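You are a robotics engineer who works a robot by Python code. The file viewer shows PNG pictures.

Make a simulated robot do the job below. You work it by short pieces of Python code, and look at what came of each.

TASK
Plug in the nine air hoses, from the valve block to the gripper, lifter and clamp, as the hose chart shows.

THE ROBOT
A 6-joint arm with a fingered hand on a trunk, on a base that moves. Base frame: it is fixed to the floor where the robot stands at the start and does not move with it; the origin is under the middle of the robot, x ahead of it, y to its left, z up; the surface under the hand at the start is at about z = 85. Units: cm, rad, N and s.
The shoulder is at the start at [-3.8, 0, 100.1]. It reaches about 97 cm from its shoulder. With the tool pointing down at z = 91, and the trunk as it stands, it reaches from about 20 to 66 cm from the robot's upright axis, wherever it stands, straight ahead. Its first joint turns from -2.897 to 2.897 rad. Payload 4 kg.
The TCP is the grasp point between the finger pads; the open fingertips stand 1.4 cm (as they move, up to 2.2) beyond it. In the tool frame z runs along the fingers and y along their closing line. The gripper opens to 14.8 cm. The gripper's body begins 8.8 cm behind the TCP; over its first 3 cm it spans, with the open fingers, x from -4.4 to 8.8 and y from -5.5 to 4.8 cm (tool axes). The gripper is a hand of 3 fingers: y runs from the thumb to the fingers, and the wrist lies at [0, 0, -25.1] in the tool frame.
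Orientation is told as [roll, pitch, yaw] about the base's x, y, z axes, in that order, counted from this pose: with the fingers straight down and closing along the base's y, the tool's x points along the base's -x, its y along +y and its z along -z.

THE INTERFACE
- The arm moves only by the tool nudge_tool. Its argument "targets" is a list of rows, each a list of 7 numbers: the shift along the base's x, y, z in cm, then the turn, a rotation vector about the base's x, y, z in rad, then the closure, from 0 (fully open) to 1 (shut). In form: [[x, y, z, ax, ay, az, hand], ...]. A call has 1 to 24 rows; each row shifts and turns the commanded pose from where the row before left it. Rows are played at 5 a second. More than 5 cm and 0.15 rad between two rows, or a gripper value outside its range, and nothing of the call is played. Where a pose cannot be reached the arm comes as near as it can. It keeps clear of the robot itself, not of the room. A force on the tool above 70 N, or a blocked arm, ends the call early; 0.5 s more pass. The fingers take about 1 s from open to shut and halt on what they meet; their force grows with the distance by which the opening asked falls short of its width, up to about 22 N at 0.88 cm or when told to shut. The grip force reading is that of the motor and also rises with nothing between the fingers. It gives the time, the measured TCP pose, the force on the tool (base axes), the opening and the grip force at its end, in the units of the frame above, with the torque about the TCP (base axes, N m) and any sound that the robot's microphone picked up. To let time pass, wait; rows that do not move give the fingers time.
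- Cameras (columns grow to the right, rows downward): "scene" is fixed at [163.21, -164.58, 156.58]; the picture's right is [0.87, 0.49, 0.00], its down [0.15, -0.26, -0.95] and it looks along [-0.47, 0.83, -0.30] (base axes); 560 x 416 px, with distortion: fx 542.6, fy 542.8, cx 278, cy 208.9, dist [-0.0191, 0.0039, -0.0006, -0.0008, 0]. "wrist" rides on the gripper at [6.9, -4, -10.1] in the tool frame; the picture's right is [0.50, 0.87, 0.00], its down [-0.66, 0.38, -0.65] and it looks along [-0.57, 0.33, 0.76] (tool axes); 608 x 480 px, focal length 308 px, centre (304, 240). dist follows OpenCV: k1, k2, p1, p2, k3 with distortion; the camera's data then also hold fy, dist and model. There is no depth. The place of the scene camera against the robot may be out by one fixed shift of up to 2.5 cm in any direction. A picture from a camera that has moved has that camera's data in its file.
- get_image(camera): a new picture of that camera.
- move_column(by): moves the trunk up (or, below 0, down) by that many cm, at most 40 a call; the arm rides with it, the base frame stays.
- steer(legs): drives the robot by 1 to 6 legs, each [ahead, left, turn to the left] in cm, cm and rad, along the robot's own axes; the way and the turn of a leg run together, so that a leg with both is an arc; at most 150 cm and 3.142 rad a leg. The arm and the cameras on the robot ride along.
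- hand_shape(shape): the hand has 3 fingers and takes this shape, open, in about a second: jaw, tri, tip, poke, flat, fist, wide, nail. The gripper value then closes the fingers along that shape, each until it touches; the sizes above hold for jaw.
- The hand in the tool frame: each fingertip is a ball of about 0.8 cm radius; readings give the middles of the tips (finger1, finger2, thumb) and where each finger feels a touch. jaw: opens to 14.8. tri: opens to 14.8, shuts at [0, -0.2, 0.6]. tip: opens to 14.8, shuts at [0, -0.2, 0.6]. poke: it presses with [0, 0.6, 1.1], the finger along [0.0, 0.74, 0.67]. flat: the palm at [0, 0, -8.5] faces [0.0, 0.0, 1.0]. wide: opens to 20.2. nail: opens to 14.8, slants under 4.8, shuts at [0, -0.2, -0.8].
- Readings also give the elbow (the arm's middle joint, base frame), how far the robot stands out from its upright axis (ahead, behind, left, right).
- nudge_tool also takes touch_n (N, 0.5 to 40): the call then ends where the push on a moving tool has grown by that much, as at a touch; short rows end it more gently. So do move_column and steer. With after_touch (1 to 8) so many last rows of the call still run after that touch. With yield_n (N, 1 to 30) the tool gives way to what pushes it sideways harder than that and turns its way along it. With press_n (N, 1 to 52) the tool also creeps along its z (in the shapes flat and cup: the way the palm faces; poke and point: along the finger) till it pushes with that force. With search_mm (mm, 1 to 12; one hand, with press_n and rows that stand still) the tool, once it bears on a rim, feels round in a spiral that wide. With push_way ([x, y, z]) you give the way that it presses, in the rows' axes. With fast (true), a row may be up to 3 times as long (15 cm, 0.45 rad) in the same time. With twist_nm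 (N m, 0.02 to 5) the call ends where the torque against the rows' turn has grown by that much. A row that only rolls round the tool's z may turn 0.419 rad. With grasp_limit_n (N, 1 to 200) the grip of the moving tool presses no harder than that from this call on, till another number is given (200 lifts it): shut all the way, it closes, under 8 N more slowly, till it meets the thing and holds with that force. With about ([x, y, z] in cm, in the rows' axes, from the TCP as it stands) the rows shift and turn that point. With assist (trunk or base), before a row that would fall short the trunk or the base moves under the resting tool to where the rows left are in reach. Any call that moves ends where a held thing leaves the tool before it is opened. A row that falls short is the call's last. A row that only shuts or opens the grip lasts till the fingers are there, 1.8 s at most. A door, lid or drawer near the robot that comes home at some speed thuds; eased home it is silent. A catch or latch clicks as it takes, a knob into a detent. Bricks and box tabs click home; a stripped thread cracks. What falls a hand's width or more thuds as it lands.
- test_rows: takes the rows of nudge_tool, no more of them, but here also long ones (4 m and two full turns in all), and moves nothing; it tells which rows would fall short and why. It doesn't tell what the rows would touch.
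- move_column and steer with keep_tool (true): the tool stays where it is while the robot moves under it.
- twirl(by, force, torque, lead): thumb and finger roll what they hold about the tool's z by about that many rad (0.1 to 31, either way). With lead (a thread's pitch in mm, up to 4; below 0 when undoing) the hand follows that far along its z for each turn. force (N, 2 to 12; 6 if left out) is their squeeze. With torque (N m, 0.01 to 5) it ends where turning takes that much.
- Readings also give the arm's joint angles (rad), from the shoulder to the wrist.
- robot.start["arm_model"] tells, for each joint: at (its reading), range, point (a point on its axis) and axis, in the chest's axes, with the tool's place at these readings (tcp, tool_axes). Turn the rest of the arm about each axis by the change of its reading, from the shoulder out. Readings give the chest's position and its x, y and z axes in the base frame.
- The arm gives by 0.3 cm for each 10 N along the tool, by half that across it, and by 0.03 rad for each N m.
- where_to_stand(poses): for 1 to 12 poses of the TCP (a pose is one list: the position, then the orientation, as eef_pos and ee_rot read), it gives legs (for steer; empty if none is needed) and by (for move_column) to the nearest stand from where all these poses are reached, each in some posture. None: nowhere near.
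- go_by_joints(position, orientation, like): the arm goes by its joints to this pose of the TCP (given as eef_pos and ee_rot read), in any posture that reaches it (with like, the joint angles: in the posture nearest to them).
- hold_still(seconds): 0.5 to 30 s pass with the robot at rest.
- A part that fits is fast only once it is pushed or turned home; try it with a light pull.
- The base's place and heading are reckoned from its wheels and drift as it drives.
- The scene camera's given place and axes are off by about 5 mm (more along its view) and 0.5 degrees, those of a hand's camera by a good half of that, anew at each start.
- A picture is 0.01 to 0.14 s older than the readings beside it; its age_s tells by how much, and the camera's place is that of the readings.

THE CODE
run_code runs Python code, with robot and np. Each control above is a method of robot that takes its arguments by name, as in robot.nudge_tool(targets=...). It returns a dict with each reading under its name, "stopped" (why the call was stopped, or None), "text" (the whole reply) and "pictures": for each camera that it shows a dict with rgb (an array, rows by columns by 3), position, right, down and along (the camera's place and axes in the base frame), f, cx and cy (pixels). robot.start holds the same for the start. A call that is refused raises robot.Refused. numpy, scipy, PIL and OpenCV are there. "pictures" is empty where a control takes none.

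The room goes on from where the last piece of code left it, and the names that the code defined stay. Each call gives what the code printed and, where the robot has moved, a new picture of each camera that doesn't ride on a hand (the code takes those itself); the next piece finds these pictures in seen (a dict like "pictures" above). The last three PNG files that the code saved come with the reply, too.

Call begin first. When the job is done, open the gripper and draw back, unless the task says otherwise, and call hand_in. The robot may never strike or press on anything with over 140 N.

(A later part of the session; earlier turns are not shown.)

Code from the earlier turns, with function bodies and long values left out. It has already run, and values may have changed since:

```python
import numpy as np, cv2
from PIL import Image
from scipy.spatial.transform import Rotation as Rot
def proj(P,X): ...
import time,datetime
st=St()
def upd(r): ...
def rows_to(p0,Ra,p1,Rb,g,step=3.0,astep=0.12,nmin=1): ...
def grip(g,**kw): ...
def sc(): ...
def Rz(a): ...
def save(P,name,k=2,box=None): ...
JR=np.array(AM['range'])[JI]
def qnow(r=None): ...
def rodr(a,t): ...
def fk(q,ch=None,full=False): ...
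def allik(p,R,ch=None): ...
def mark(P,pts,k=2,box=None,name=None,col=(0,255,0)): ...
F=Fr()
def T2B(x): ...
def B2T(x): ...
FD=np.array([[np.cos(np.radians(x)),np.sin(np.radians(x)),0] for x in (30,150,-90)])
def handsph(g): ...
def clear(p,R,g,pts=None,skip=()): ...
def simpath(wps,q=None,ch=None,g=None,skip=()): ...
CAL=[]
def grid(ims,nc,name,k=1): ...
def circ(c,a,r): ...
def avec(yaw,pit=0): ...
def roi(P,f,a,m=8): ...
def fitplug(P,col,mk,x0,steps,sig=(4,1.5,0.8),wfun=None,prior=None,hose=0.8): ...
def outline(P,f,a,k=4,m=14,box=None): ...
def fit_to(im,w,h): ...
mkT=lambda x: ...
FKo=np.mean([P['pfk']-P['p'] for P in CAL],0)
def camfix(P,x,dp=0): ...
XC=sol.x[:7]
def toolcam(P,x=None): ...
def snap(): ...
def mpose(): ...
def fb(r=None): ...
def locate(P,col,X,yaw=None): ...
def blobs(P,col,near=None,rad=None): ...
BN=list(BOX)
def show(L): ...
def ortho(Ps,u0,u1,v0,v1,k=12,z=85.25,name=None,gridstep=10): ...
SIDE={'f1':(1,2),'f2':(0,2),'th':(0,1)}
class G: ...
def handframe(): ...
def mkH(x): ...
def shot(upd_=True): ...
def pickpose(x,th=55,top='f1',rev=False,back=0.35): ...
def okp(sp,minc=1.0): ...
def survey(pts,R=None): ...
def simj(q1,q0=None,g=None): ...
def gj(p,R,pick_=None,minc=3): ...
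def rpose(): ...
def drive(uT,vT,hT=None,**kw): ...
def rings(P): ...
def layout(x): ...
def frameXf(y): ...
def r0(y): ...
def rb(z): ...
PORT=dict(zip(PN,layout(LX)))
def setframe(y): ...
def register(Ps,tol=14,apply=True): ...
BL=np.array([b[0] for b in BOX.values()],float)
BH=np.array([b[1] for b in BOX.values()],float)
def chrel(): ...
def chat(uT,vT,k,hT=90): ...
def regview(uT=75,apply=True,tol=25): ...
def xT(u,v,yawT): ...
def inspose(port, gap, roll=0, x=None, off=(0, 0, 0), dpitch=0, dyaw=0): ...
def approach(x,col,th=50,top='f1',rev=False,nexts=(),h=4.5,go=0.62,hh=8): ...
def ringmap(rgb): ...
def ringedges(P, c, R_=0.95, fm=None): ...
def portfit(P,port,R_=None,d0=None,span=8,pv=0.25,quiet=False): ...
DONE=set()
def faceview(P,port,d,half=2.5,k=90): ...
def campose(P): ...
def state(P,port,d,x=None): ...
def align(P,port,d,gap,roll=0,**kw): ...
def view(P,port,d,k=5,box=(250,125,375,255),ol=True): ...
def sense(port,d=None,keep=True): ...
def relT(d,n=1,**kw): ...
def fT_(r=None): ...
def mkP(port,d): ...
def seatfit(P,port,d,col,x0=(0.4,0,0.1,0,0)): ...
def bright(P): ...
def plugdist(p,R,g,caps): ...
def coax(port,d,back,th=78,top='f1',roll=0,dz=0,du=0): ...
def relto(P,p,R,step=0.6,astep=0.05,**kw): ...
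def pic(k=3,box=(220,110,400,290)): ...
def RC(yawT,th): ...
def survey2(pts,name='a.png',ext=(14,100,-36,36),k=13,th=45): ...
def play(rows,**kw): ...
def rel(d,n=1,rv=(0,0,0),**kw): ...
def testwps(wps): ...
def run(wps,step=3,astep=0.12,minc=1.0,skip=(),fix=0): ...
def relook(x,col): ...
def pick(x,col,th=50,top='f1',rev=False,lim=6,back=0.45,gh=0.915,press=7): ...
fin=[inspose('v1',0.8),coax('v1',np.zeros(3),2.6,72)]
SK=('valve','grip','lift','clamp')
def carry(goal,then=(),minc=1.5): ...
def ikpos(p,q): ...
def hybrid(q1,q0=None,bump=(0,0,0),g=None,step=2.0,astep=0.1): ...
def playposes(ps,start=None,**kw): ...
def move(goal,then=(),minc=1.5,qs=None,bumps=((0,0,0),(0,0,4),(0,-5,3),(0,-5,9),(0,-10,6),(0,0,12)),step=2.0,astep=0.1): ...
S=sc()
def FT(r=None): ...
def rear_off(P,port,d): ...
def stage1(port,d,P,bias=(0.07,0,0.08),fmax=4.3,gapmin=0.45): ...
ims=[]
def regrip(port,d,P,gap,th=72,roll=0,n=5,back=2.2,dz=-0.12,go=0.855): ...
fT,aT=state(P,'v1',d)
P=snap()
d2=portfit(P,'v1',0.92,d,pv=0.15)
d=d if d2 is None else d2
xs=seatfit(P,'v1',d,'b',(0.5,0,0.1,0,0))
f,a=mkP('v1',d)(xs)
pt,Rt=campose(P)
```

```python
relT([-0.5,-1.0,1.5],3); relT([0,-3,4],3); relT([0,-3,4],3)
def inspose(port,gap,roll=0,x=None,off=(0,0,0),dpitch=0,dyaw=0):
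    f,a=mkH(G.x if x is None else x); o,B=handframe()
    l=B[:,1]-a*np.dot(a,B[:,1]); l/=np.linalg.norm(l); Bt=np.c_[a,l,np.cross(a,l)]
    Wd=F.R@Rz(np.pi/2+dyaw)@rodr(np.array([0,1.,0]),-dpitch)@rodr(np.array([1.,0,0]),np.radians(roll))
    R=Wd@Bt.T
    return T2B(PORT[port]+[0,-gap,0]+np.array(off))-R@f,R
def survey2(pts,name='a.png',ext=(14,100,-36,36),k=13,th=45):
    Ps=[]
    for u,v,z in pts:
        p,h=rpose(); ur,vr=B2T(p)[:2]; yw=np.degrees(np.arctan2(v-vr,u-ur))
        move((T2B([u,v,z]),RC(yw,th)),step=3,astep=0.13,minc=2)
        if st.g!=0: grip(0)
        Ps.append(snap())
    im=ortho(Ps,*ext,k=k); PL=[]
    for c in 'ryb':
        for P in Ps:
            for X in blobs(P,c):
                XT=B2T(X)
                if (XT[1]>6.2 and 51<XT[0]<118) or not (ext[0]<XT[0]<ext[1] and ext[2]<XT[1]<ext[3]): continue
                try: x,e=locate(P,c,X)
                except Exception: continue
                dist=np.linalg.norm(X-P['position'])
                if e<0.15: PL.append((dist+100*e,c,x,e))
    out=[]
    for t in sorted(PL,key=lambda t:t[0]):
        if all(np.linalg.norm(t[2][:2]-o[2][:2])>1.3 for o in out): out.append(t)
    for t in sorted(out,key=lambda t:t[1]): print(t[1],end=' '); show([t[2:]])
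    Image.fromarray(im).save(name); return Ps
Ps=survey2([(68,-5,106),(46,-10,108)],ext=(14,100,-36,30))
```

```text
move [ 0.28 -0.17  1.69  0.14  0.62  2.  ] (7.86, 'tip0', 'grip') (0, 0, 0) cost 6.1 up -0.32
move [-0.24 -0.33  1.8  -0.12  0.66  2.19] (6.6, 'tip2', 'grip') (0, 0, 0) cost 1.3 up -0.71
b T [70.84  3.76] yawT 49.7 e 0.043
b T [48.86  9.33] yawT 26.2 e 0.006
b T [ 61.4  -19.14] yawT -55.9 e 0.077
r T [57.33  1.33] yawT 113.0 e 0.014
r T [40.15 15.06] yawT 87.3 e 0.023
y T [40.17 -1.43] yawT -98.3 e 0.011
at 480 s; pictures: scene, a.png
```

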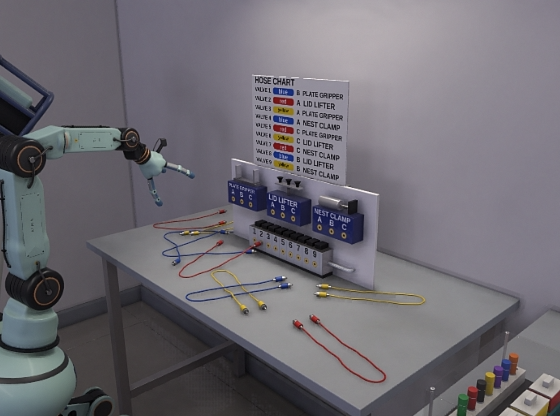

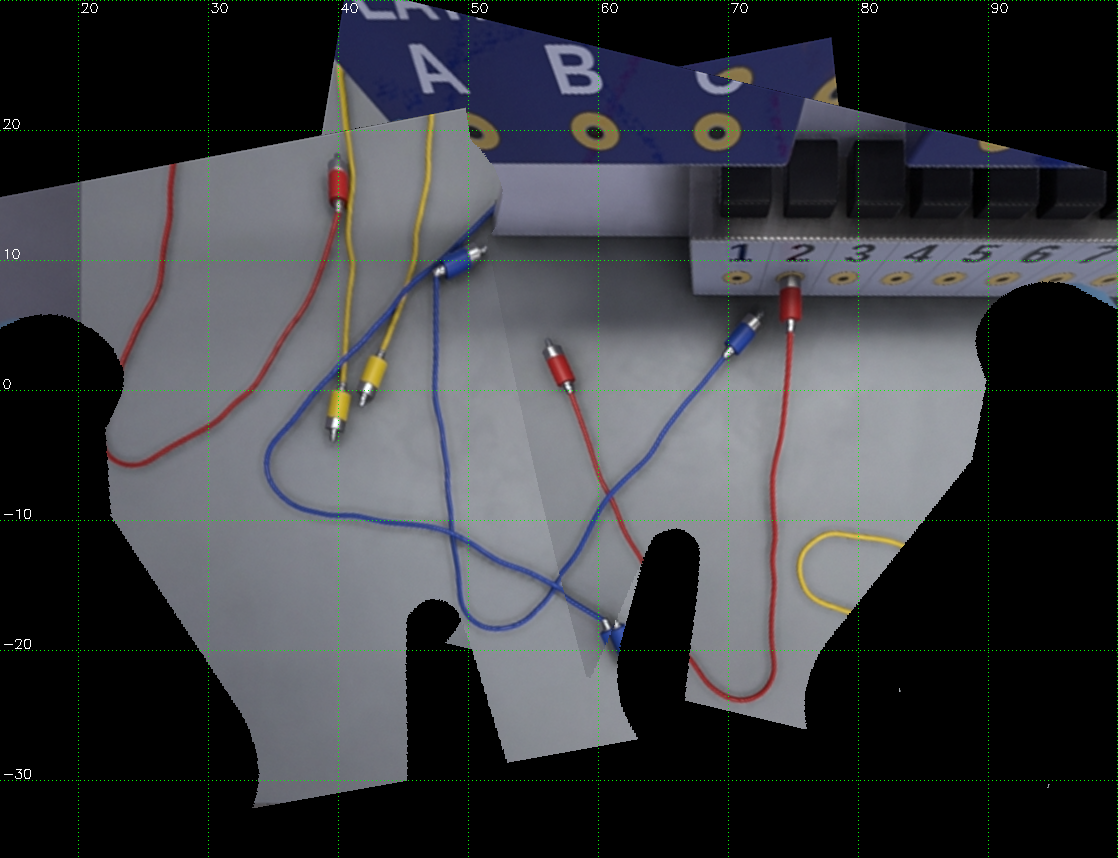

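```python
def clear(p,R,g,pts=None,skip=()):
    H,n=handsph(g); C=p+H[:,:3]@R.T; rad=H[:,3]
    if pts is not None:
        ex=[pts[2]+(pts[4]-pts[2])*t for t in (0,.25,.5,.75)]+[pts[1]+(pts[2]-pts[1])*t for t in (.4,.7)]
        C=np.vstack([C,ex]); rad=np.r_[rad,[7,6.5,6,5.5,7,7]]; n=n+['arm']*6
    C=B2T(C)
    D=np.linalg.norm(np.maximum(0,np.maximum(BL[None]-C[:,None],C[:,None]-BH[None])),axis=2)-rad[:,None]
    for k in skip:
        if k in BN: D[:,BN.index(k)]=99
    i,j=np.unravel_index(D.argmin(),D.shape); best=(round(float(D[i,j]),2),n[i],BN[j])
    if 'plugs' not in skip:
        for k in DONE:
            if k in skip: continue
            c=PORT[k]; dv=np.maximum(0,np.maximum(C[:,1]-6.5,4.0-C[:,1])); Dd=np.sqrt((C[:,0]-c[0])**2+(C[:,2]-c[2])**2+dv**2)-rad-0.7
            if Dd.min()<best[0]: best=(round(float(Dd.min()),2),n[Dd.argmin()],k)
    return best
SK=('valve','grip','lift','clamp','plugs')
def approach(x,col,th=48,top='th',rev=False,h=4.5,go=0.66,hh=6,minc=0.4):
    pg,Rg=pickpose(x,th,top,rev); ph=pg+[0,0,h]-hh*Rg[:,2]
    pT=B2T(ph)
    if pT[0]>44 and pT[0]<125 and pT[1]>-4: pT[1]=-4; ph=T2B(pT)
    if st.g!=go: grip(go)
    move((ph,Rg),then=[(pg+[0,0,h],Rg),(pg+[0,0,0.3],Rg)],step=3,astep=0.13)
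    run([(pg+[0,0,h],Rg)],minc=minc)
    return relook(x,col)
x=xT(70.84,3.76,49.7); pg,Rg=pickpose(x,48,'th')
for h in (0,1.6,3,4.5): print(h,clear(pg+[0,0,h],Rg,0.82,skip=('table',)),clear(pg+[0,0,h],Rg,0.82,skip=('table','plugs')),clear(pg+[0,0,h]-avec(x[2])*h*0.7,Rg,0.82,skip=('table',)))
```

```text
0 (0.64, 'tip2', 'valve') (0.64, 'tip2', 'valve') (0.64, 'tip2', 'valve')
1.6 (0.62, 'tip2', 'v2') (0.64, 'tip2', 'valve') (1.33, 'tip2', 'v2')
3 (0.64, 'tip2', 'valve') (0.64, 'tip2', 'valve') (2.24, 'tip2', 'valve')
4.5 (0.64, 'tip2', 'valve') (0.64, 'tip2', 'valve') (3.04, 'tip2', 'valve')
at 480 s; pictures: none, as the robot has not moved
```

```python
def approach(x,col,th=48,top='th',rev=False,h=4.5,go=0.66,hh=6,minc=0.4,bk=1.5):
    pg,Rg=pickpose(x,th,top,rev); hv=pg+[0,0,h]-bk*avec(x[2]+(np.pi if rev else 0)); ph=hv-hh*Rg[:,2]
    pT=B2T(ph)
    if pT[0]>44 and pT[0]<125 and pT[1]>-4: pT[1]=-4; ph=T2B(pT)
    if st.g!=go: grip(go)
    move((ph,Rg),then=[(hv,Rg),(pg+[0,0,0.3],Rg)],step=3,astep=0.13)
    run([(hv,Rg)],minc=minc)
    return relook(x,col)
ims=[]
x,e=approach(x,'b',bk=3); assert e<0.12
pick(x,'b',48,'th',back=0.4)
for i in range(2):
    upd(robot.hold_still(seconds=6)); fb(); shot()
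grid(ims,4,'a.png')
```

```text
move [-0.03 -0.04  1.85  2.16 -0.65  1.41] (7.67, 'tip2', 'grip') (0, 0, 0) cost 5.0 up -0.47
T [70.92  3.65] yawT 51.0 e 0.014
corr [-0.017  0.014  0.   ]
touch at [-0.098  0.077  0.148]
press [0.016 0.153 0.122] [0.0, 0.3, 3.6]
r [1.646 1.544 1.49 ] z [0.47 0.48 0.49] w 2.07 gf 3.3 F [0.4, -0.9, -0.3] touch [[0.83, 0.84, 0.46], [-0.69, 0.78, 0.62], None] [] None
low [-0.031  0.164 -0.36 ] [-0.9, -0.3, 5.5]
   inhand [ 2.304 -0.019  0.185 -0.02   0.068] 0.011
r [1.493 1.349 1.311] z [0.38 0.37 0.43] w 1.94 gf 6.0 F [-0.5, -0.8, 4.9] touch [[1.02, 0.61, 0.62], [-0.75, 0.6, 0.52], [0.0, -0.8, 0.72]] [] None
r [1.354 1.341 1.311] z [0.37 0.37 0.43] w 1.85 gf 6.9 F [-0.8, 0.4, 0.6] touch [[0.78, 0.56, 0.56], [-0.71, 0.49, 0.46], None] [] None
   inhand [ 2.298 -0.005  0.133 -0.035  0.027] 0.009
r [1.354 1.341 1.311] z [0.37 0.37 0.43] w 1.85 gf 5.6 F [-0.1, -0.5, -0.5] touch [[0.81, 0.6, 0.51], [-0.68, 0.53, 0.48], None] [] None
   inhand [ 2.297 -0.003  0.136 -0.027  0.015] 0.007
r [1.354 1.341 1.311] z [0.37 0.37 0.43] w 1.84 gf 6.0 F [0.4, 0.1, 0.2] touch [[0.73, 0.55, 0.44], [-0.74, 0.53, 0.53], None] [] None
   inhand [ 2.289 -0.012  0.15  -0.034  0.025] 0.007
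at 511 s; pictures: scene, a.png
```

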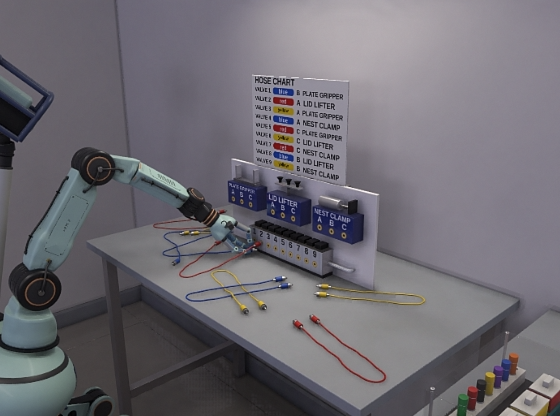

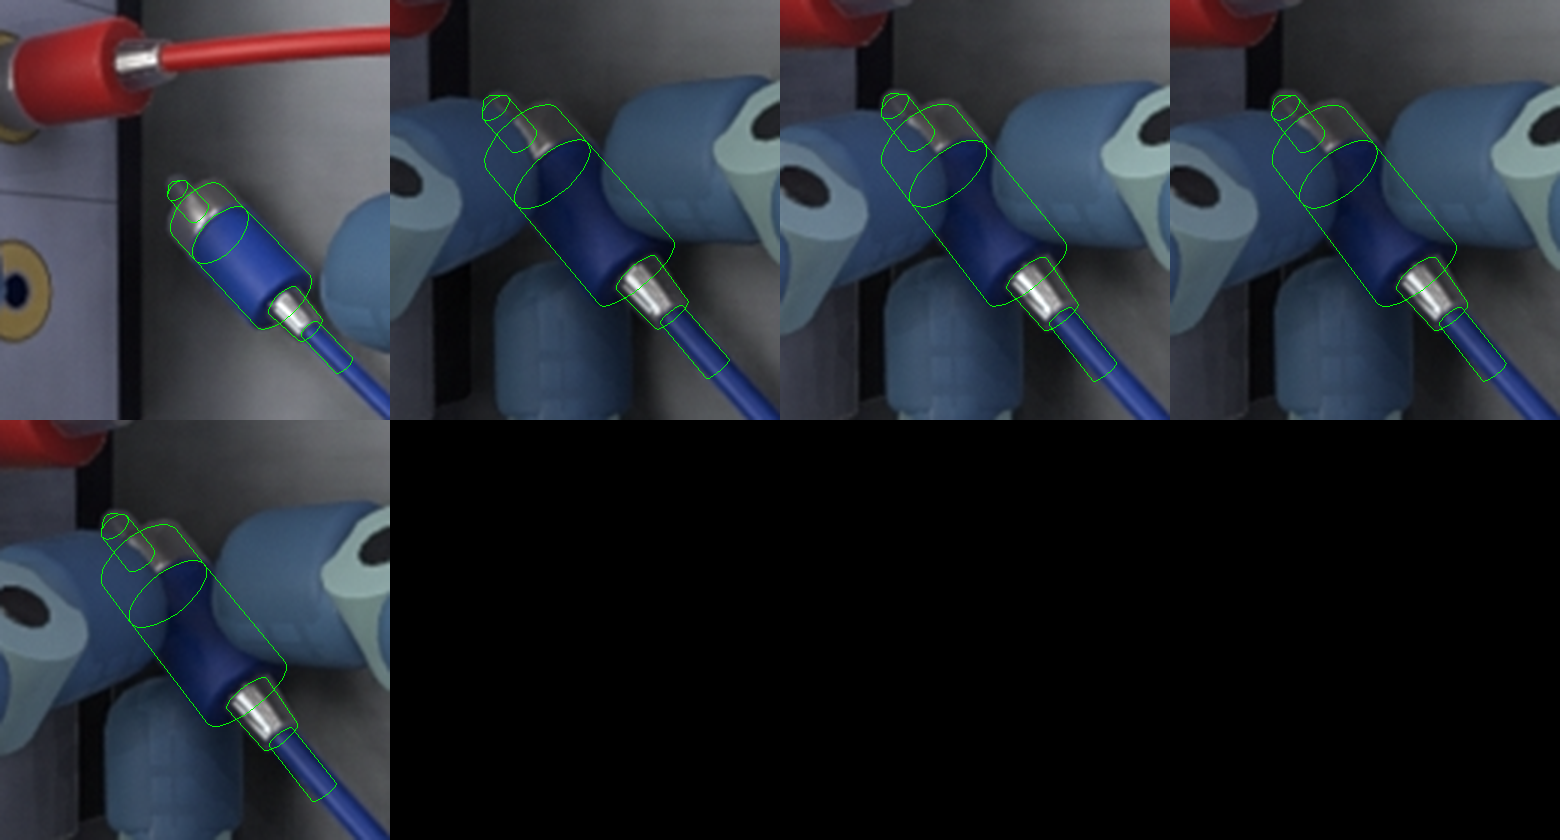

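```python
rel(-avec(x[2])*4+[0,0,0.8],4); ims=[]; fb(); shot()
for lim,g in ((8,0.95),(11,0.95),(14,1.0),(18,1.0),(22,1.0)):
    st.g=g; r=rel([0,0,0],4,grasp_limit_n=lim); fb()
    if r['stopped']: break
    shot()
    if G.x[2]<-0.25: break
grid(ims,4,'a.png')
```

```text
r [1.354 1.341 1.21 ] z [0.37 0.37 0.42] w 1.84 gf 6.1 F [0.3, -0.4, -0.1] touch [[0.83, 0.53, 0.46], [-0.75, 0.52, 0.47], None] [] None
   inhand [ 2.295 -0.017  0.144 -0.03   0.042] 0.009
r [1.354 1.319 1.182] z [0.37 0.39 0.35] w 1.81 gf 8.1 F [0.4, 0.2, -0.3] touch [[0.74, 0.52, 0.57], [-0.71, 0.52, 0.51], [-0.06, -0.49, 0.69]] [] None
   inhand [ 2.291 -0.008  0.168 -0.028  0.024] 0.01
r [1.385 1.319 0.982] z [0.38 0.39 0.31] w 1.76 gf 11.2 F [0.0, -0.5, 0.0] touch [[0.74, 0.51, 0.41], [-0.64, 0.48, 0.38], [0.0, -0.45, 0.64]] [] None
   inhand [ 2.265 -0.025  0.246 -0.02   0.009] 0.019
r [1.385 1.271 0.911] z [0.38 0.39 0.21] w 1.75 gf 13.8 F [0.4, 0.6, 0.1] touch [[0.68, 0.52, 0.35], [-0.72, 0.55, 0.44], [-0.02, -0.42, 0.58]] [] None
   inhand [ 2.233 -0.034  0.287 -0.023  0.031] 0.032
r [1.256 1.271 0.75 ] z [0.32 0.39 0.19] w 1.78 gf 17.9 F [0.3, -0.6, -0.2] touch [[0.67, 0.49, 0.37], [-0.73, 0.56, 0.41], [-0.06, -0.46, 0.5]] [] None
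   inhand [ 2.236  0.002  0.208 -0.051  0.058] 0.027
r [1.256 1.269 0.682] z [0.32 0.25 0.08] w 1.74 gf 21.9 F [-0.4, 0.6, -0.3] touch [[0.68, 0.56, 0.39], [-0.68, 0.49, 0.36], [0.0, -0.26, 0.57]] [] None
   inhand [ 2.2    0.01   0.172 -0.029  0.   ] 0.038
at 518 s; pictures: scene, a.png
```

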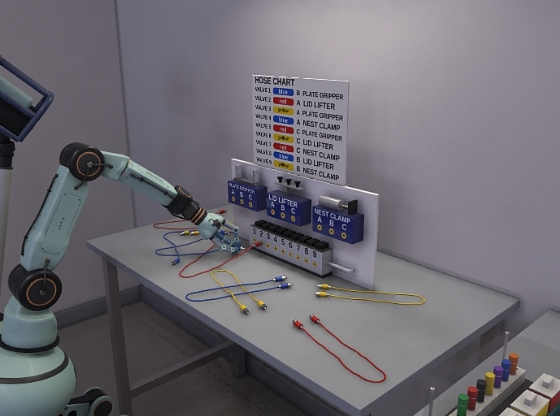

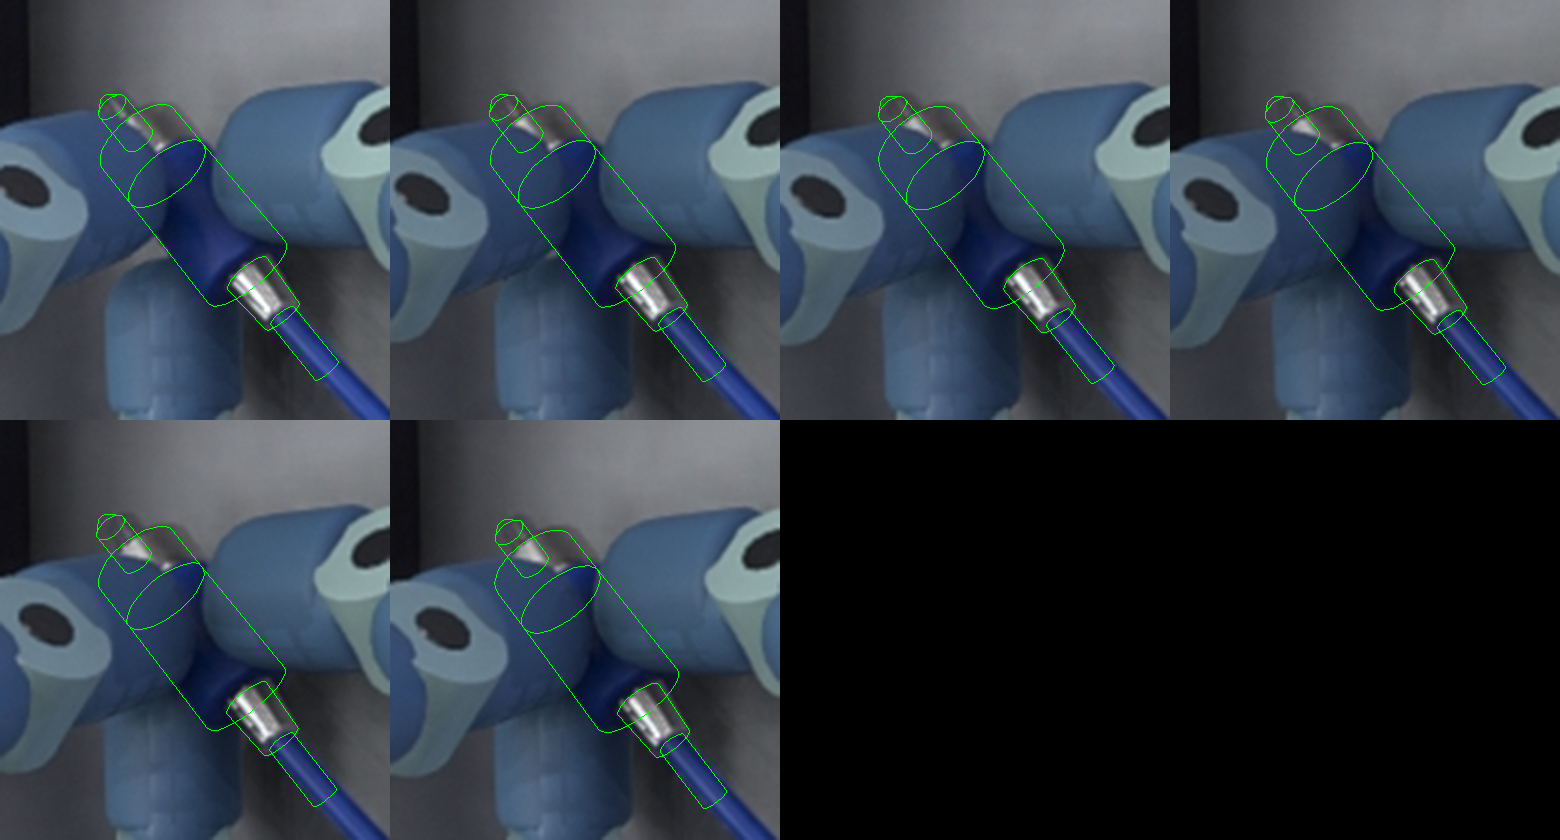

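```python
ims=[]
move(inspose('v1',6,off=(0,0,0.5)),[inspose('v1',0.0)],minc=1.0); fb(); shot()
run([inspose('v1',2.6,off=(0,0,0.25))],step=1,minc=0.3)
ims=[]
P,d=sense('v1',keep=False)
P,d=stage1('v1',d,P,bias=(0.03,0,0.05)); print('rear',rear_off(P,'v1',d)); fb()
grid(ims,3,'a.png',1.6)
```

```text
move [0.41 0.06 1.9  1.22 0.41 1.72] (1.67, 'tip0', 'table') (0, 0, 0) cost 2.4 up -0.63
r [1.256 1.269 0.682] z [0.32 0.25 0.08] w 1.71 gf 21.9 F [0.5, -0.3, 0.1] touch [[0.65, 0.48, 0.48], [-0.81, 0.49, 0.44], [-0.03, -0.19, 0.54]] [] None
   inhand [ 2.16   0.012  0.208 -0.026  0.037] 0.1
   port v1 d [0.206 0.279 0.188] R 0.95 {'v1': 36} rms 0.006
   inhand [ 2.136  0.021  0.253 -0.001  0.02 ] 0.15
   face gap 2.86 tip du -0.36 dz -0.06 yaw 1.6 pitch -0.9
   port v1 d [0.217 0.296 0.135] R 0.95 {'v1': 36, 'v3': 13} rms 0.015
   inhand [ 2.141  0.017  0.222 -0.019  0.04 ] 0.067
   face gap 1.77 tip du 0.05 dz 0.09 yaw -1.0 pitch 1.0
   port v1 d [0.231 0.208 0.147] R 0.95 {'v1': 24, 'v3': 16} rms 0.024
   inhand [ 2.109 -0.015  0.287  0.006  0.028] 0.113
   face gap 1.23 tip du -0.07 dz 0.07 yaw 1.4 pitch -0.4
   face gap 1.23 tip du -0.04 dz 0.02 yaw 1.4 pitch -0.4
   F [-0.082 -0.572 -0.22 ]
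   port v1 d [0.246 0.219 0.11 ] R 0.95 {'v1': 19, 'v3': 19} rms 0.014
   inhand [ 2.11  -0.011  0.289 -0.017  0.056] 0.061
   face gap 0.96 tip du -0.01 dz 0.24 yaw 0.0 pitch 1.2
rear [-0.014 -3.362  0.174]
r [1.212 1.192 0.64 ] z [0.3  0.3  0.29] w 1.68 gf 21.9 F [-0.6, 0.1, 0.1] touch [[0.67, 0.59, 0.45], [-0.7, 0.56, 0.31], [0.03, -0.23, 0.57]] [] None
at 526 s; pictures: scene, a.png
```

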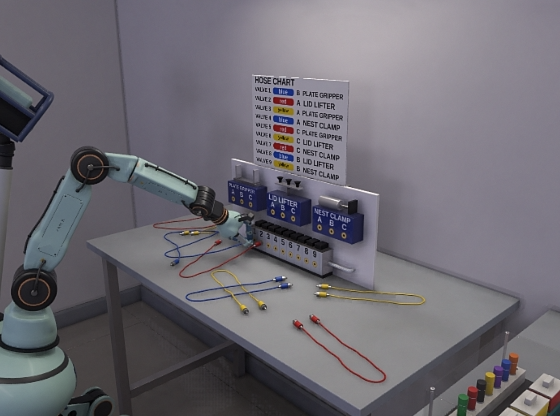

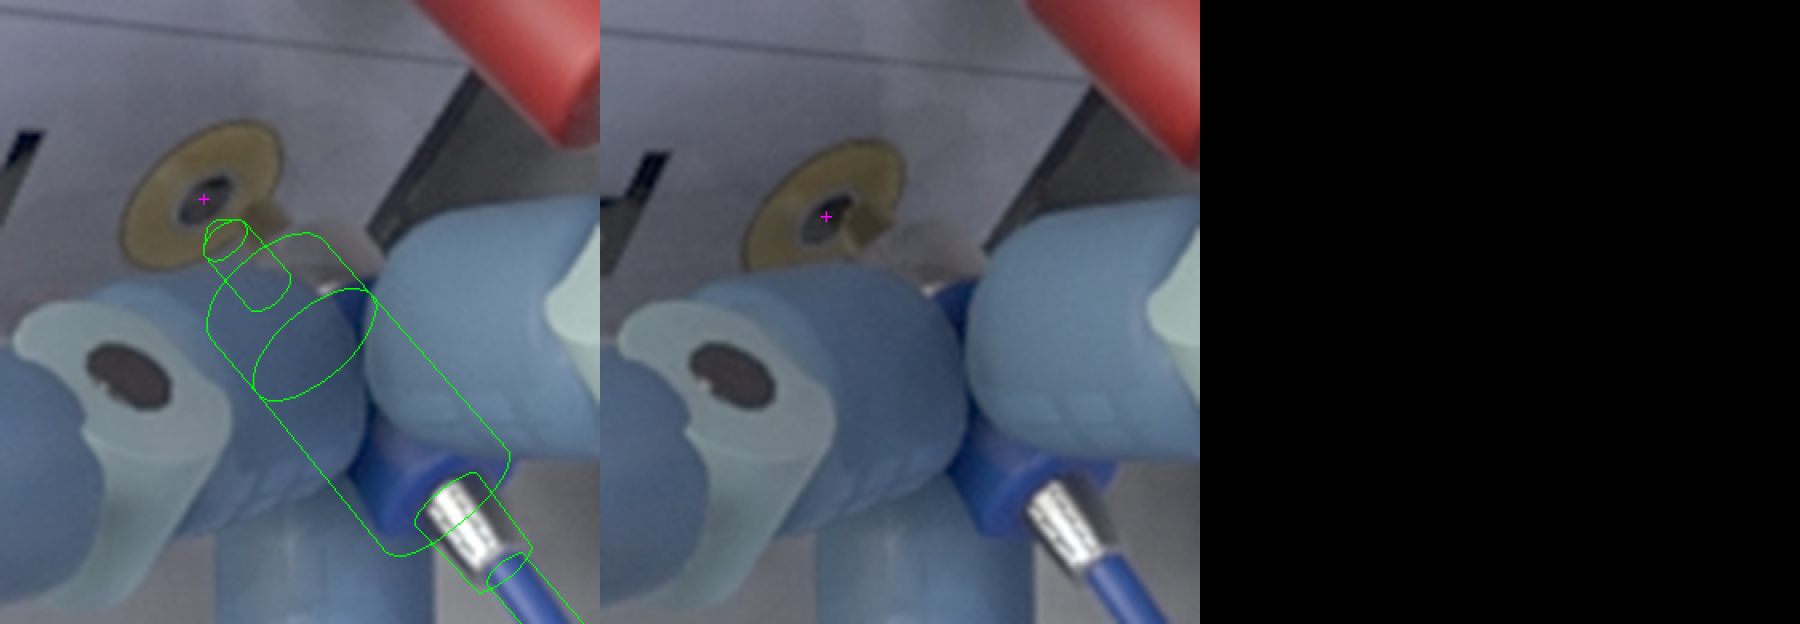

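```python
ims=[]
relT([0,-1.0,0],3); r=rel([0,0,0],4,grasp_limit_n=6); fb()
P,d=sense('v1',d,keep=True)
grid(ims,2,'a.png')
```

```text
r [1.378 1.218 1.022] z [0.4  0.42 0.25] w 1.69 gf 7.8 F [0.1, 0.8, -0.8] touch [[0.67, 0.61, 0.56], [-0.7, 0.48, 0.55], None] [] stopped in row 4: the held thing left the tool; the commanded pose is now the measured one
   port v1 d [0.342 0.203 0.305] R 0.95 {'v1': 36} rms 0.009
   inhand [ 2.243 -0.019  0.117 -0.034  0.025] 0.032
   face gap 1.73 tip du -0.01 dz -0.17 yaw -1.0 pitch -0.5
at 529 s; pictures: scene, a.png
```

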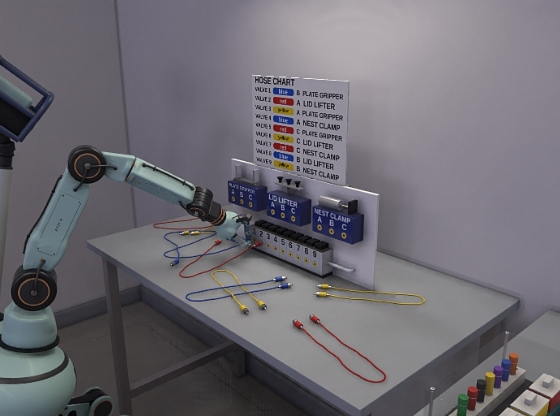

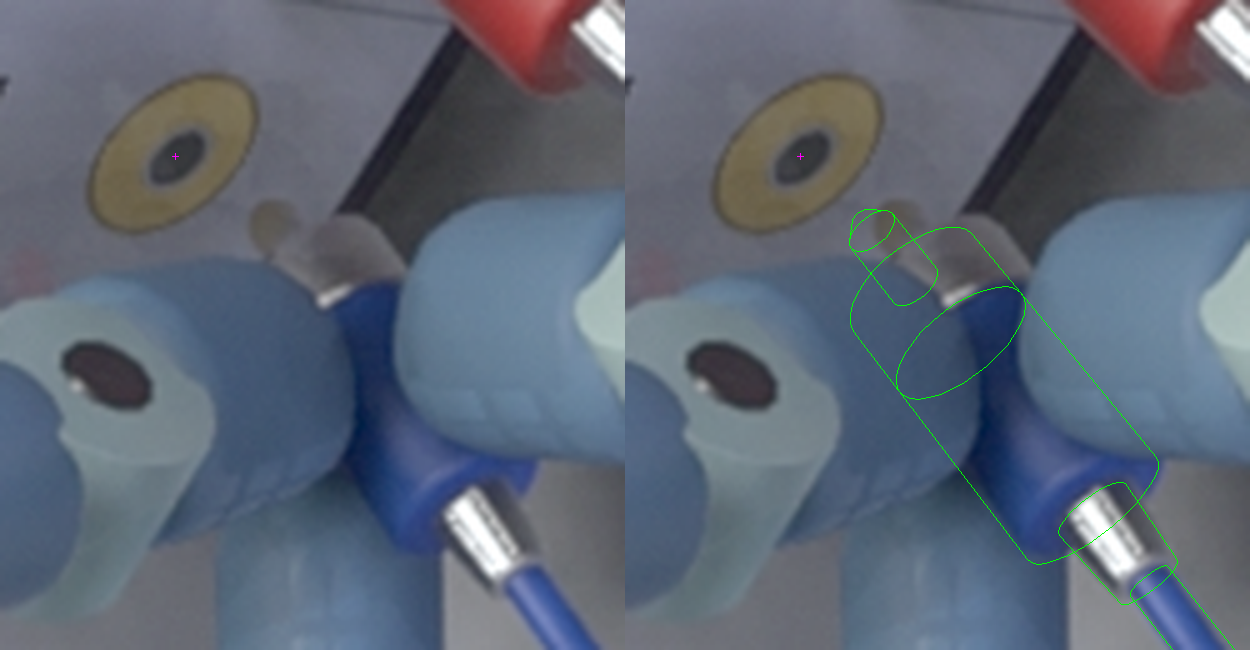

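```python
from scipy.optimize import minimize
from scipy.ndimage import map_coordinates
MD=dict(r=0.7,rc=0.7,s0=-2.75,s1=-0.75,sf=0.0,fer=-3.55,rf0=0.37,rf1=0.28,rs=0.25,st=0.68)
def pj(P,X):
    X=X-P['position']; z=X@P['along']; return np.stack([P['f']*(X@P['right'])/z+P['cx'],P['f']*(X@P['down'])/z+P['cy']],-1)
def contours(P,f,a,M=None):
    M=M or MD; c=P['position']-f; sc_=c@a; rad=c-a*sc_; D=np.linalg.norm(rad); e1=rad/D; e2=np.cross(a,e1); C=[]
    def pt(s,r,t): return f+np.multiply.outer(s,a)+np.multiply.outer(r*np.cos(t),e1)+np.multiply.outer(r*np.sin(t),e2)
    def line(sa,sb,ra,rb,n,tag,w):
        t0=np.arccos((ra+(rb-ra)*(sc_-sa)/(sb-sa))/D); u=np.linspace(0.08,0.92,n)
        for sg in (1,-1):
            t=np.full(n,sg*t0); C.append((pt(sa+(sb-sa)*u,ra+(rb-ra)*u,t),pt(sa+(sb-sa)*(u+.01),ra+(rb-ra)*(u+.01),t),tag,w))
    def arc(s,r,ta,tb,n,tag,w):
        t=np.linspace(ta,tb,n); C.append((pt(np.full(n,s),np.full(n,r),t),pt(np.full(n,s),np.full(n,r),t+.01),tag,w))
    line(M['fer'],M['s0'],M['rf1'],M['rf0'],8,'fer',1); line(M['s0'],M['s1'],M['r'],M['r'],14,'slv',.7); line(M['s1'],M['sf'],M['rc'],M['rc'],7,'col',1); line(M['sf'],M['st'],M['rs'],M['rs'],7,'stem',1)
    arc(M['s1'],M['r'],-1.4,1.4,18,'slv',1); arc(M['sf'],M['rc'],-1.4,1.4,18,'col',1); arc(M['s0'],M['r'],1.65,2*np.pi-1.65,20,'rear',1); arc(M['s0'],M['rf0'],-1.3,1.3,9,'fer',1); arc(M['fer'],M['rf1'],-1.2,1.2,7,'fer',.8)
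    ct=f+a*M['st']; v=P['position']-ct; v/=np.linalg.norm(v); b1=a-v*(a@v); b1/=np.linalg.norm(b1); b2=np.cross(v,b1); t=np.linspace(-1.5,1.5,14)
    C.append((ct+M['rs']*(np.outer(np.cos(t),b1)+np.outer(np.sin(t),b2)),ct+M['rs']*(np.outer(np.cos(t+.01),b1)+np.outer(np.sin(t+.01),b2)),'stem',1.3))
    X=np.vstack([c_[0] for c_ in C]); X2=np.vstack([c_[1] for c_ in C]); uv=pj(P,X); T=pj(P,X2)-uv; T/=np.linalg.norm(T,axis=1)[:,None]
    return uv,np.c_[-T[:,1],T[:,0]],np.concatenate([[c_[2]]*len(c_[0]) for c_ in C]),np.concatenate([[c_[3]]*len(c_[0]) for c_ in C]).astype(float)
def visible(P,f,a,fm):
    uv,N,tag,w=contours(P,f,a); H={}
    for k,(sa,sb,r) in dict(body=(MD['s0'],MD['sf'],MD['r']),fer=(MD['fer']-1.5,MD['s0'],0.42)).items(): H[k]=cv2.convexHull(pj(P,np.vstack([circ(f+a*sa,a,r),circ(f+a*sb,a,r)])).astype(np.float32))
    for i in range(len(uv)):
        q=(float(uv[i,0]),float(uv[i,1]))
        if tag[i]=='stem' and cv2.pointPolygonTest(H['body'],q,True)>-1: w[i]=0
        if tag[i]=='rear' and cv2.pointPolygonTest(H['fer'],q,True)>-1: w[i]=0
    if fm is not None:
        m=map_coordinates(fm,[uv[:,1],uv[:,0]],order=1,cval=0); w*=m>0.9
    return w
def grads(P,sig):
    im=np.sqrt(P['rgb'].astype(np.float32)+6)*10; im=cv2.GaussianBlur(im,(0,0),sig); k=max(1,sig)/8
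    return cv2.Sobel(im,cv2.CV_32F,1,0)*k,cv2.Sobel(im,cv2.CV_32F,0,1)*k
def escore(P,Gd,f,a,w,M=None,g0=2.0):
    uv,N,tag,_=contours(P,f,a,M); u=uv.astype(np.float32)
    def smp(I):
        x0=np.clip(np.floor(uv[:,0]).astype(int),0,606); y0=np.clip(np.floor(uv[:,1]).astype(int),0,478); fx=(uv[:,0]-x0)[:,None]; fy=(uv[:,1]-y0)[:,None]
        return I[y0,x0]*(1-fx)*(1-fy)+I[y0,x0+1]*fx*(1-fy)+I[y0+1,x0]*(1-fx)*fy+I[y0+1,x0+1]*fx*fy
    gx,gy=smp(Gd[0]),smp(Gd[1]); gn=np.linalg.norm(gx*N[:,:1]+gy*N[:,1:],axis=1); gt=np.linalg.norm(-gx*N[:,1:]+gy*N[:,:1],axis=1)
    return float((w*(np.log1p(gn/g0)-0.7*np.log1p(gt/g0))).sum())
def eoutline(P,f,a,w=None,k=5,box=None):
    im=mark(bright(P),[],k,box); uv=contours(P,f,a)[0]
    for i,(u,v) in enumerate((uv-box[:2]+.5)*k-.5):
        if w is None or w[i]>0: cv2.circle(im,(int(round(u)),int(round(v))),1,(0,255,0),-1)
    return im
# dimensions from the earlier table views
DV=[]
for i in (1,3,4,5,0,2):
    Pi=camfix(CAL[i],XC)
    for x0 in ([48.86,-22.13,-.1],[49.3,-16.89,-.09]):
        x0,_=fitplug(Pi,'b',mkT,x0,[.03,.03,.02]); DV.append([Pi,grads(Pi,0.8),x0,visible(Pi,*mkT(x0),None)])
keys=['r','rc','s1','sf','fer','rf0','rf1','rs','st']
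for it in range(3):
    for D_ in DV: D_[2]=minimize(lambda x:-escore(D_[0],D_[1],*mkT(x),D_[3]),D_[2],method='Nelder-Mead',options=dict(initial_simplex=D_[2]+np.vstack([np.zeros(3),np.eye(3)*[.03,.03,.015]]),xatol=2e-3,fatol=.05)).x
    for k in keys:
        vs=MD[k]+np.linspace(-.1,.1,21); MD[k]=round(float(vs[np.argmax([sum(escore(D_[0],D_[1],*mkT(D_[2]),D_[3],dict(MD,**{k:v})) for D_ in DV) for v in vs])]),3)
    print(MD)
grid([fit_to(eoutline(D_[0],*mkT(D_[2]),D_[3],4,roi(D_[0],*mkT(D_[2]),6)),400,400) for D_ in DV[:6]],3,'a.png')
```

```text
{'r': 0.71, 'rc': 0.77, 's0': -2.75, 's1': -0.75, 'sf': 0.0, 'fer': -3.57, 'rf0': 0.3, 'rf1': 0.25, 'rs': 0.25, 'st': 0.75}
{'r': 0.71, 'rc': 0.77, 's0': -2.75, 's1': -0.75, 'sf': 0.01, 'fer': -3.57, 'rf0': 0.3, 'rf1': 0.24, 'rs': 0.25, 'st': 0.75}
{'r': 0.71, 'rc': 0.77, 's0': -2.75, 's1': -0.75, 'sf': 0.01, 'fer': -3.57, 'rf0': 0.3, 'rf1': 0.23, 'rs': 0.25, 'st': 0.75}
at 529 s; pictures: a.png
```

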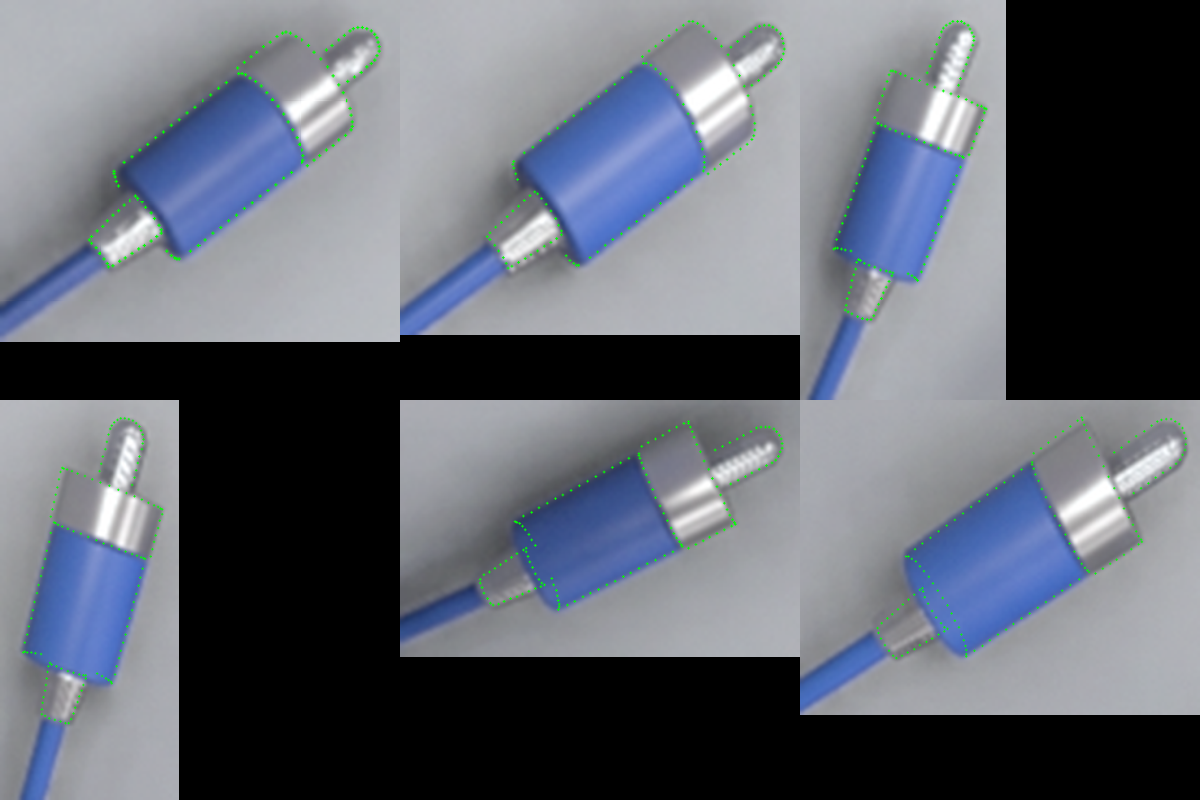

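```python
MD.update(r=0.70,rc=0.75,rf0=0.35,rf1=0.27,sf=0.0,fer=-3.56,st=0.75)
def fingermask(P,grow=0.15):
    Q=toolcam(P); im=np.ones(P['rgb'].shape[:2],np.uint8)
    for k,(d,t) in enumerate(zip(FD,P['tips'])):
        r=max(0.3,np.dot(t,d)); rj=np.interp(r,[0.5,2.25,8.2],[2.0,3.5,8.2]); rk=np.interp(r,[0.5,2.25,8.2],[4.5,5.6,7.1]); zk=np.interp(r,[2.25,8.2],[-3.75,-4.4]); ex=0.07 if k==2 else 0
        l=np.cross([0,0,1.],d); tip=d*r+[0,0,t[2]]; jt=d*rj+[0,0,-1.1]
        ch_=[[(tip,.8+ex),(tip*.8+jt*.2+l*.2,.8+ex),(tip*.8+jt*.2-l*.2,.8+ex)],[(jt,1.05+ex)],[(d*rk+[0,0,zk],1.1)],[(d*(4.3+0.1*r)+[0,0,-8],0.95)]]
        cs=[]
        for grp in ch_:
            o=[]
            for c,ra in grp:
                v=c-Q['position']; v/=np.linalg.norm(v); cc=circ(c,v,ra+grow); cc=cc[(cc-Q['position'])@Q['along']>0.5]; o.append(proj(Q,cc))
            cs.append(np.vstack(o))
        for i in range(3): cv2.fillConvexPoly(im,cv2.convexHull(np.clip(np.vstack(cs[i:i+2]),-3000,3000).astype(np.int32)),0 if not (k==1 and P.get('nof2')) else 1)
    im[425:]=0
    return im.astype(np.float32)
def edgefit(P,x0,wide=True):
    Q=toolcam(P); P2=dict(P); P2['tips']=P['tips'].copy(); P2['tips'][1]=FD[1]*8+[0,0,.6]; fm=fingermask(P2,0.08)
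    o,B=handframe(); i,j=SIDE[G.top]; lat=0.4*np.dot((P['tips'][i]+P['tips'][j])/2-o,B[:,1])
    pr=lambda x:0.5*(((x[1]-lat)/0.04)**2+(x[3]/0.06)**2)
    G1,G2=grads(P,1.4),grads(P,0.8); x0=np.array(x0,float); w=visible(Q,*mkH(x0),fm)
    def nm(x,Gd,s,w): 
        r=minimize(lambda x:-escore(Q,Gd,*mkH(x),w)+pr(x),x,method='Nelder-Mead',options=dict(initial_simplex=x+np.vstack([np.zeros(5),np.eye(5)*np.array([.06,.04,.06,.025,.03])*s]),xatol=3e-3,fatol=.05,maxfev=260)); return r.fun,r.x
    c=[]
    for da in (-.12,0,.12):
        for dh in (-.16,-.08,0,.08,.16):
            for dp in (-.14,-.105,-.07,-.035,0,.035,.07,.105,.14):
                x=x0+[da,0,dh,0,dp]; x[1]=lat; c.append((-escore(Q,G1,*mkH(x),w)+pr(x),x))
    c.sort(key=lambda t:t[0]); c=sorted([nm(x,G1,1,w) for _,x in c[:4]],key=lambda t:t[0])
    w=visible(Q,*mkH(c[0][1]),fm); c=sorted([nm(x,G2,.5,w) for _,x in c[:2]],key=lambda t:t[0])
    return c[0][1],-c[0][0],w
t0=time.time(); x,s_,w=edgefit(P,G.x); print(G.x,x,s_,w.sum(),time.time()-t0)
box=(225,125,350,255)
im=eoutline(toolcam(P),*mkH(x),w,6,box); fm=cv2.resize(fingermask(P,0.08)[125:255,225:350],None,fx=6,fy=6,interpolation=cv2.INTER_NEAREST); im2=im.copy(); im2[fm<.5]//=2
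Image.fromarray(np.hstack([im,im2])).save('a.png')
```

```text
[ 2.243 -0.019  0.117 -0.034  0.025] [ 2.342 -0.01  -0.093 -0.027 -0.058] 95.79182998454719 81.99999999999999 1.290611743927002
at 529 s; pictures: a.png
```

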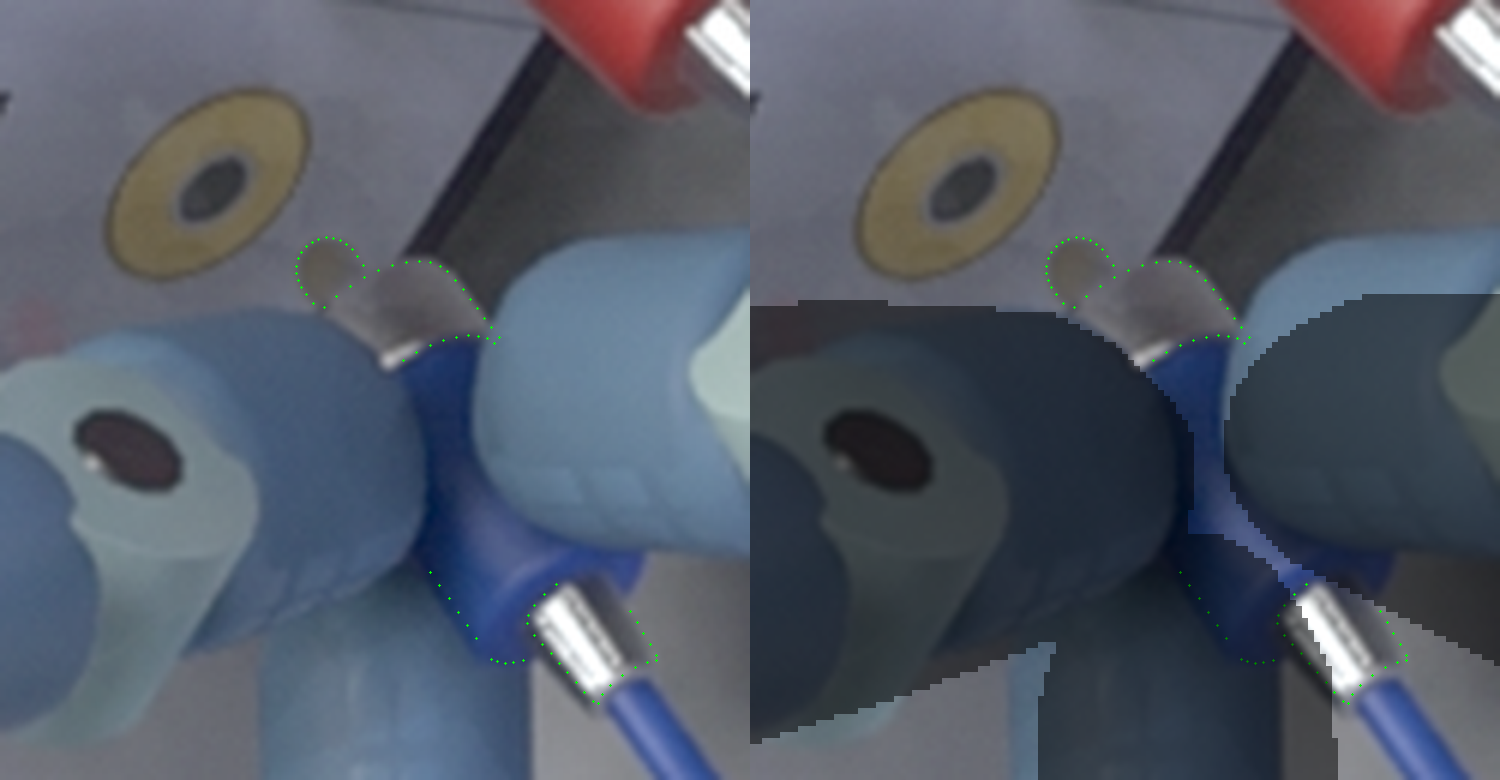

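```python
G.x=x
def hbox(): return (225,125,350,255) if G.top=='th' else (250,125,375,255)
def view(P,port,d,k=3,ol=True,w=None):
    box=hbox(); im=eoutline(toolcam(P),*mkH(G.x),w if ol else np.zeros(999),k,box)
    if port:
        u,v=(proj(P,T2B(PORT[port]+d))[0]-box[:2]+.5)*k-.5; cv2.drawMarker(im,(int(round(u)),int(round(v))),(255,0,255),cv2.MARKER_CROSS,7,1)
    return im
def state(P,port,d,x=None,quiet=False):
    pt,Rt=campose(P); f,a=mkH(G.x if x is None else x); fT=B2T(pt+Rt@f)-PORT[port]-d; aT=(Rt@a)@F.R
    tipT=fT+aT*0.75; rr=fT-aT*2.4
    if not quiet: print('   gap %.2f tip %.2f %.2f rear %.2f %.2f yaw %.1f pitch %.1f'%(-fT[1],tipT[0],tipT[2],rr[0],rr[2],np.degrees(np.arctan2(-aT[0],aT[1])),np.degrees(np.arcsin(aT[2]))),'| d',d.round(2),'x',G.x.round(2),'s',round(G.s),'F',FT().round(1))
    return fT,aT
def shot():
    P=snap(); G.x,G.s,w=edgefit(P,G.x); print('   inhand',G.x,round(G.s)); ims.append(view(P,None,None,w=w)); return P
def sense(port,d=None,keep=True,fitport=True):
    P=snap(); G.x,G.s,w=edgefit(P,G.x)
    d2=portfit(P,port,0.92,d,pv=0.25 if d is None else 0.06,quiet=True); d=d if d2 is None else d2
    state(P,port,d)
    if keep: ims.append(view(P,port,d,w=w))
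    return P,d
def stage1(port,d,P):
    r=align(P,port,d,1.9); P,d=sense(port,d)
    r=align(P,port,d,1.3); P,d=sense(port,d); fT,aT=state(P,port,d,quiet=True)
    tip=fT+aT*0.75; c=-np.array([tip[0],0,tip[2]])
    if np.linalg.norm(c)>0.05: relT(c,1)
    r=relT([0,-fT[1]-0.5,0],8,touch_n=2.5); rel([0,0,0],2); P,d=sense(port,d)
    return P,d
ims=[]
P,d=stage1('v1',d,P); fb()
grid(ims,3,'a.png',1.3)
```

```text
gap 2.00 tip 0.11 -0.10 rear 0.07 -0.03 yaw -0.8 pitch -1.4 | d [0.19 0.22 0.19] x [ 2.28  0.   -0.17 -0.04 -0.08] s 91 F [-0.7  0.  -1.1]
   gap 1.39 tip -0.03 0.18 rear -0.07 0.09 yaw -0.8 pitch 1.8 | d [0.27 0.28 0.14] x [ 2.26 -0.   -0.12 -0.06 -0.05] s 71 F [ 0.  -0.5  1.2]
   gap 0.70 tip -0.16 -0.07 rear -0.02 -0.16 yaw 2.6 pitch 1.5 | d [0.19 0.27 0.12] x [ 2.25  0.   -0.24  0.   -0.05] s 69 F [-0.6 -0.4  0. ]
r [1.415 1.374 1.161] z [0.34 0.35 0.35] w 1.77 gf 6.0 F [-0.6, -0.2, -0.4] touch [[0.72, 0.7, 0.61], [-0.68, 0.56, 0.54], None] [] None
at 542 s; pictures: scene, a.png
```

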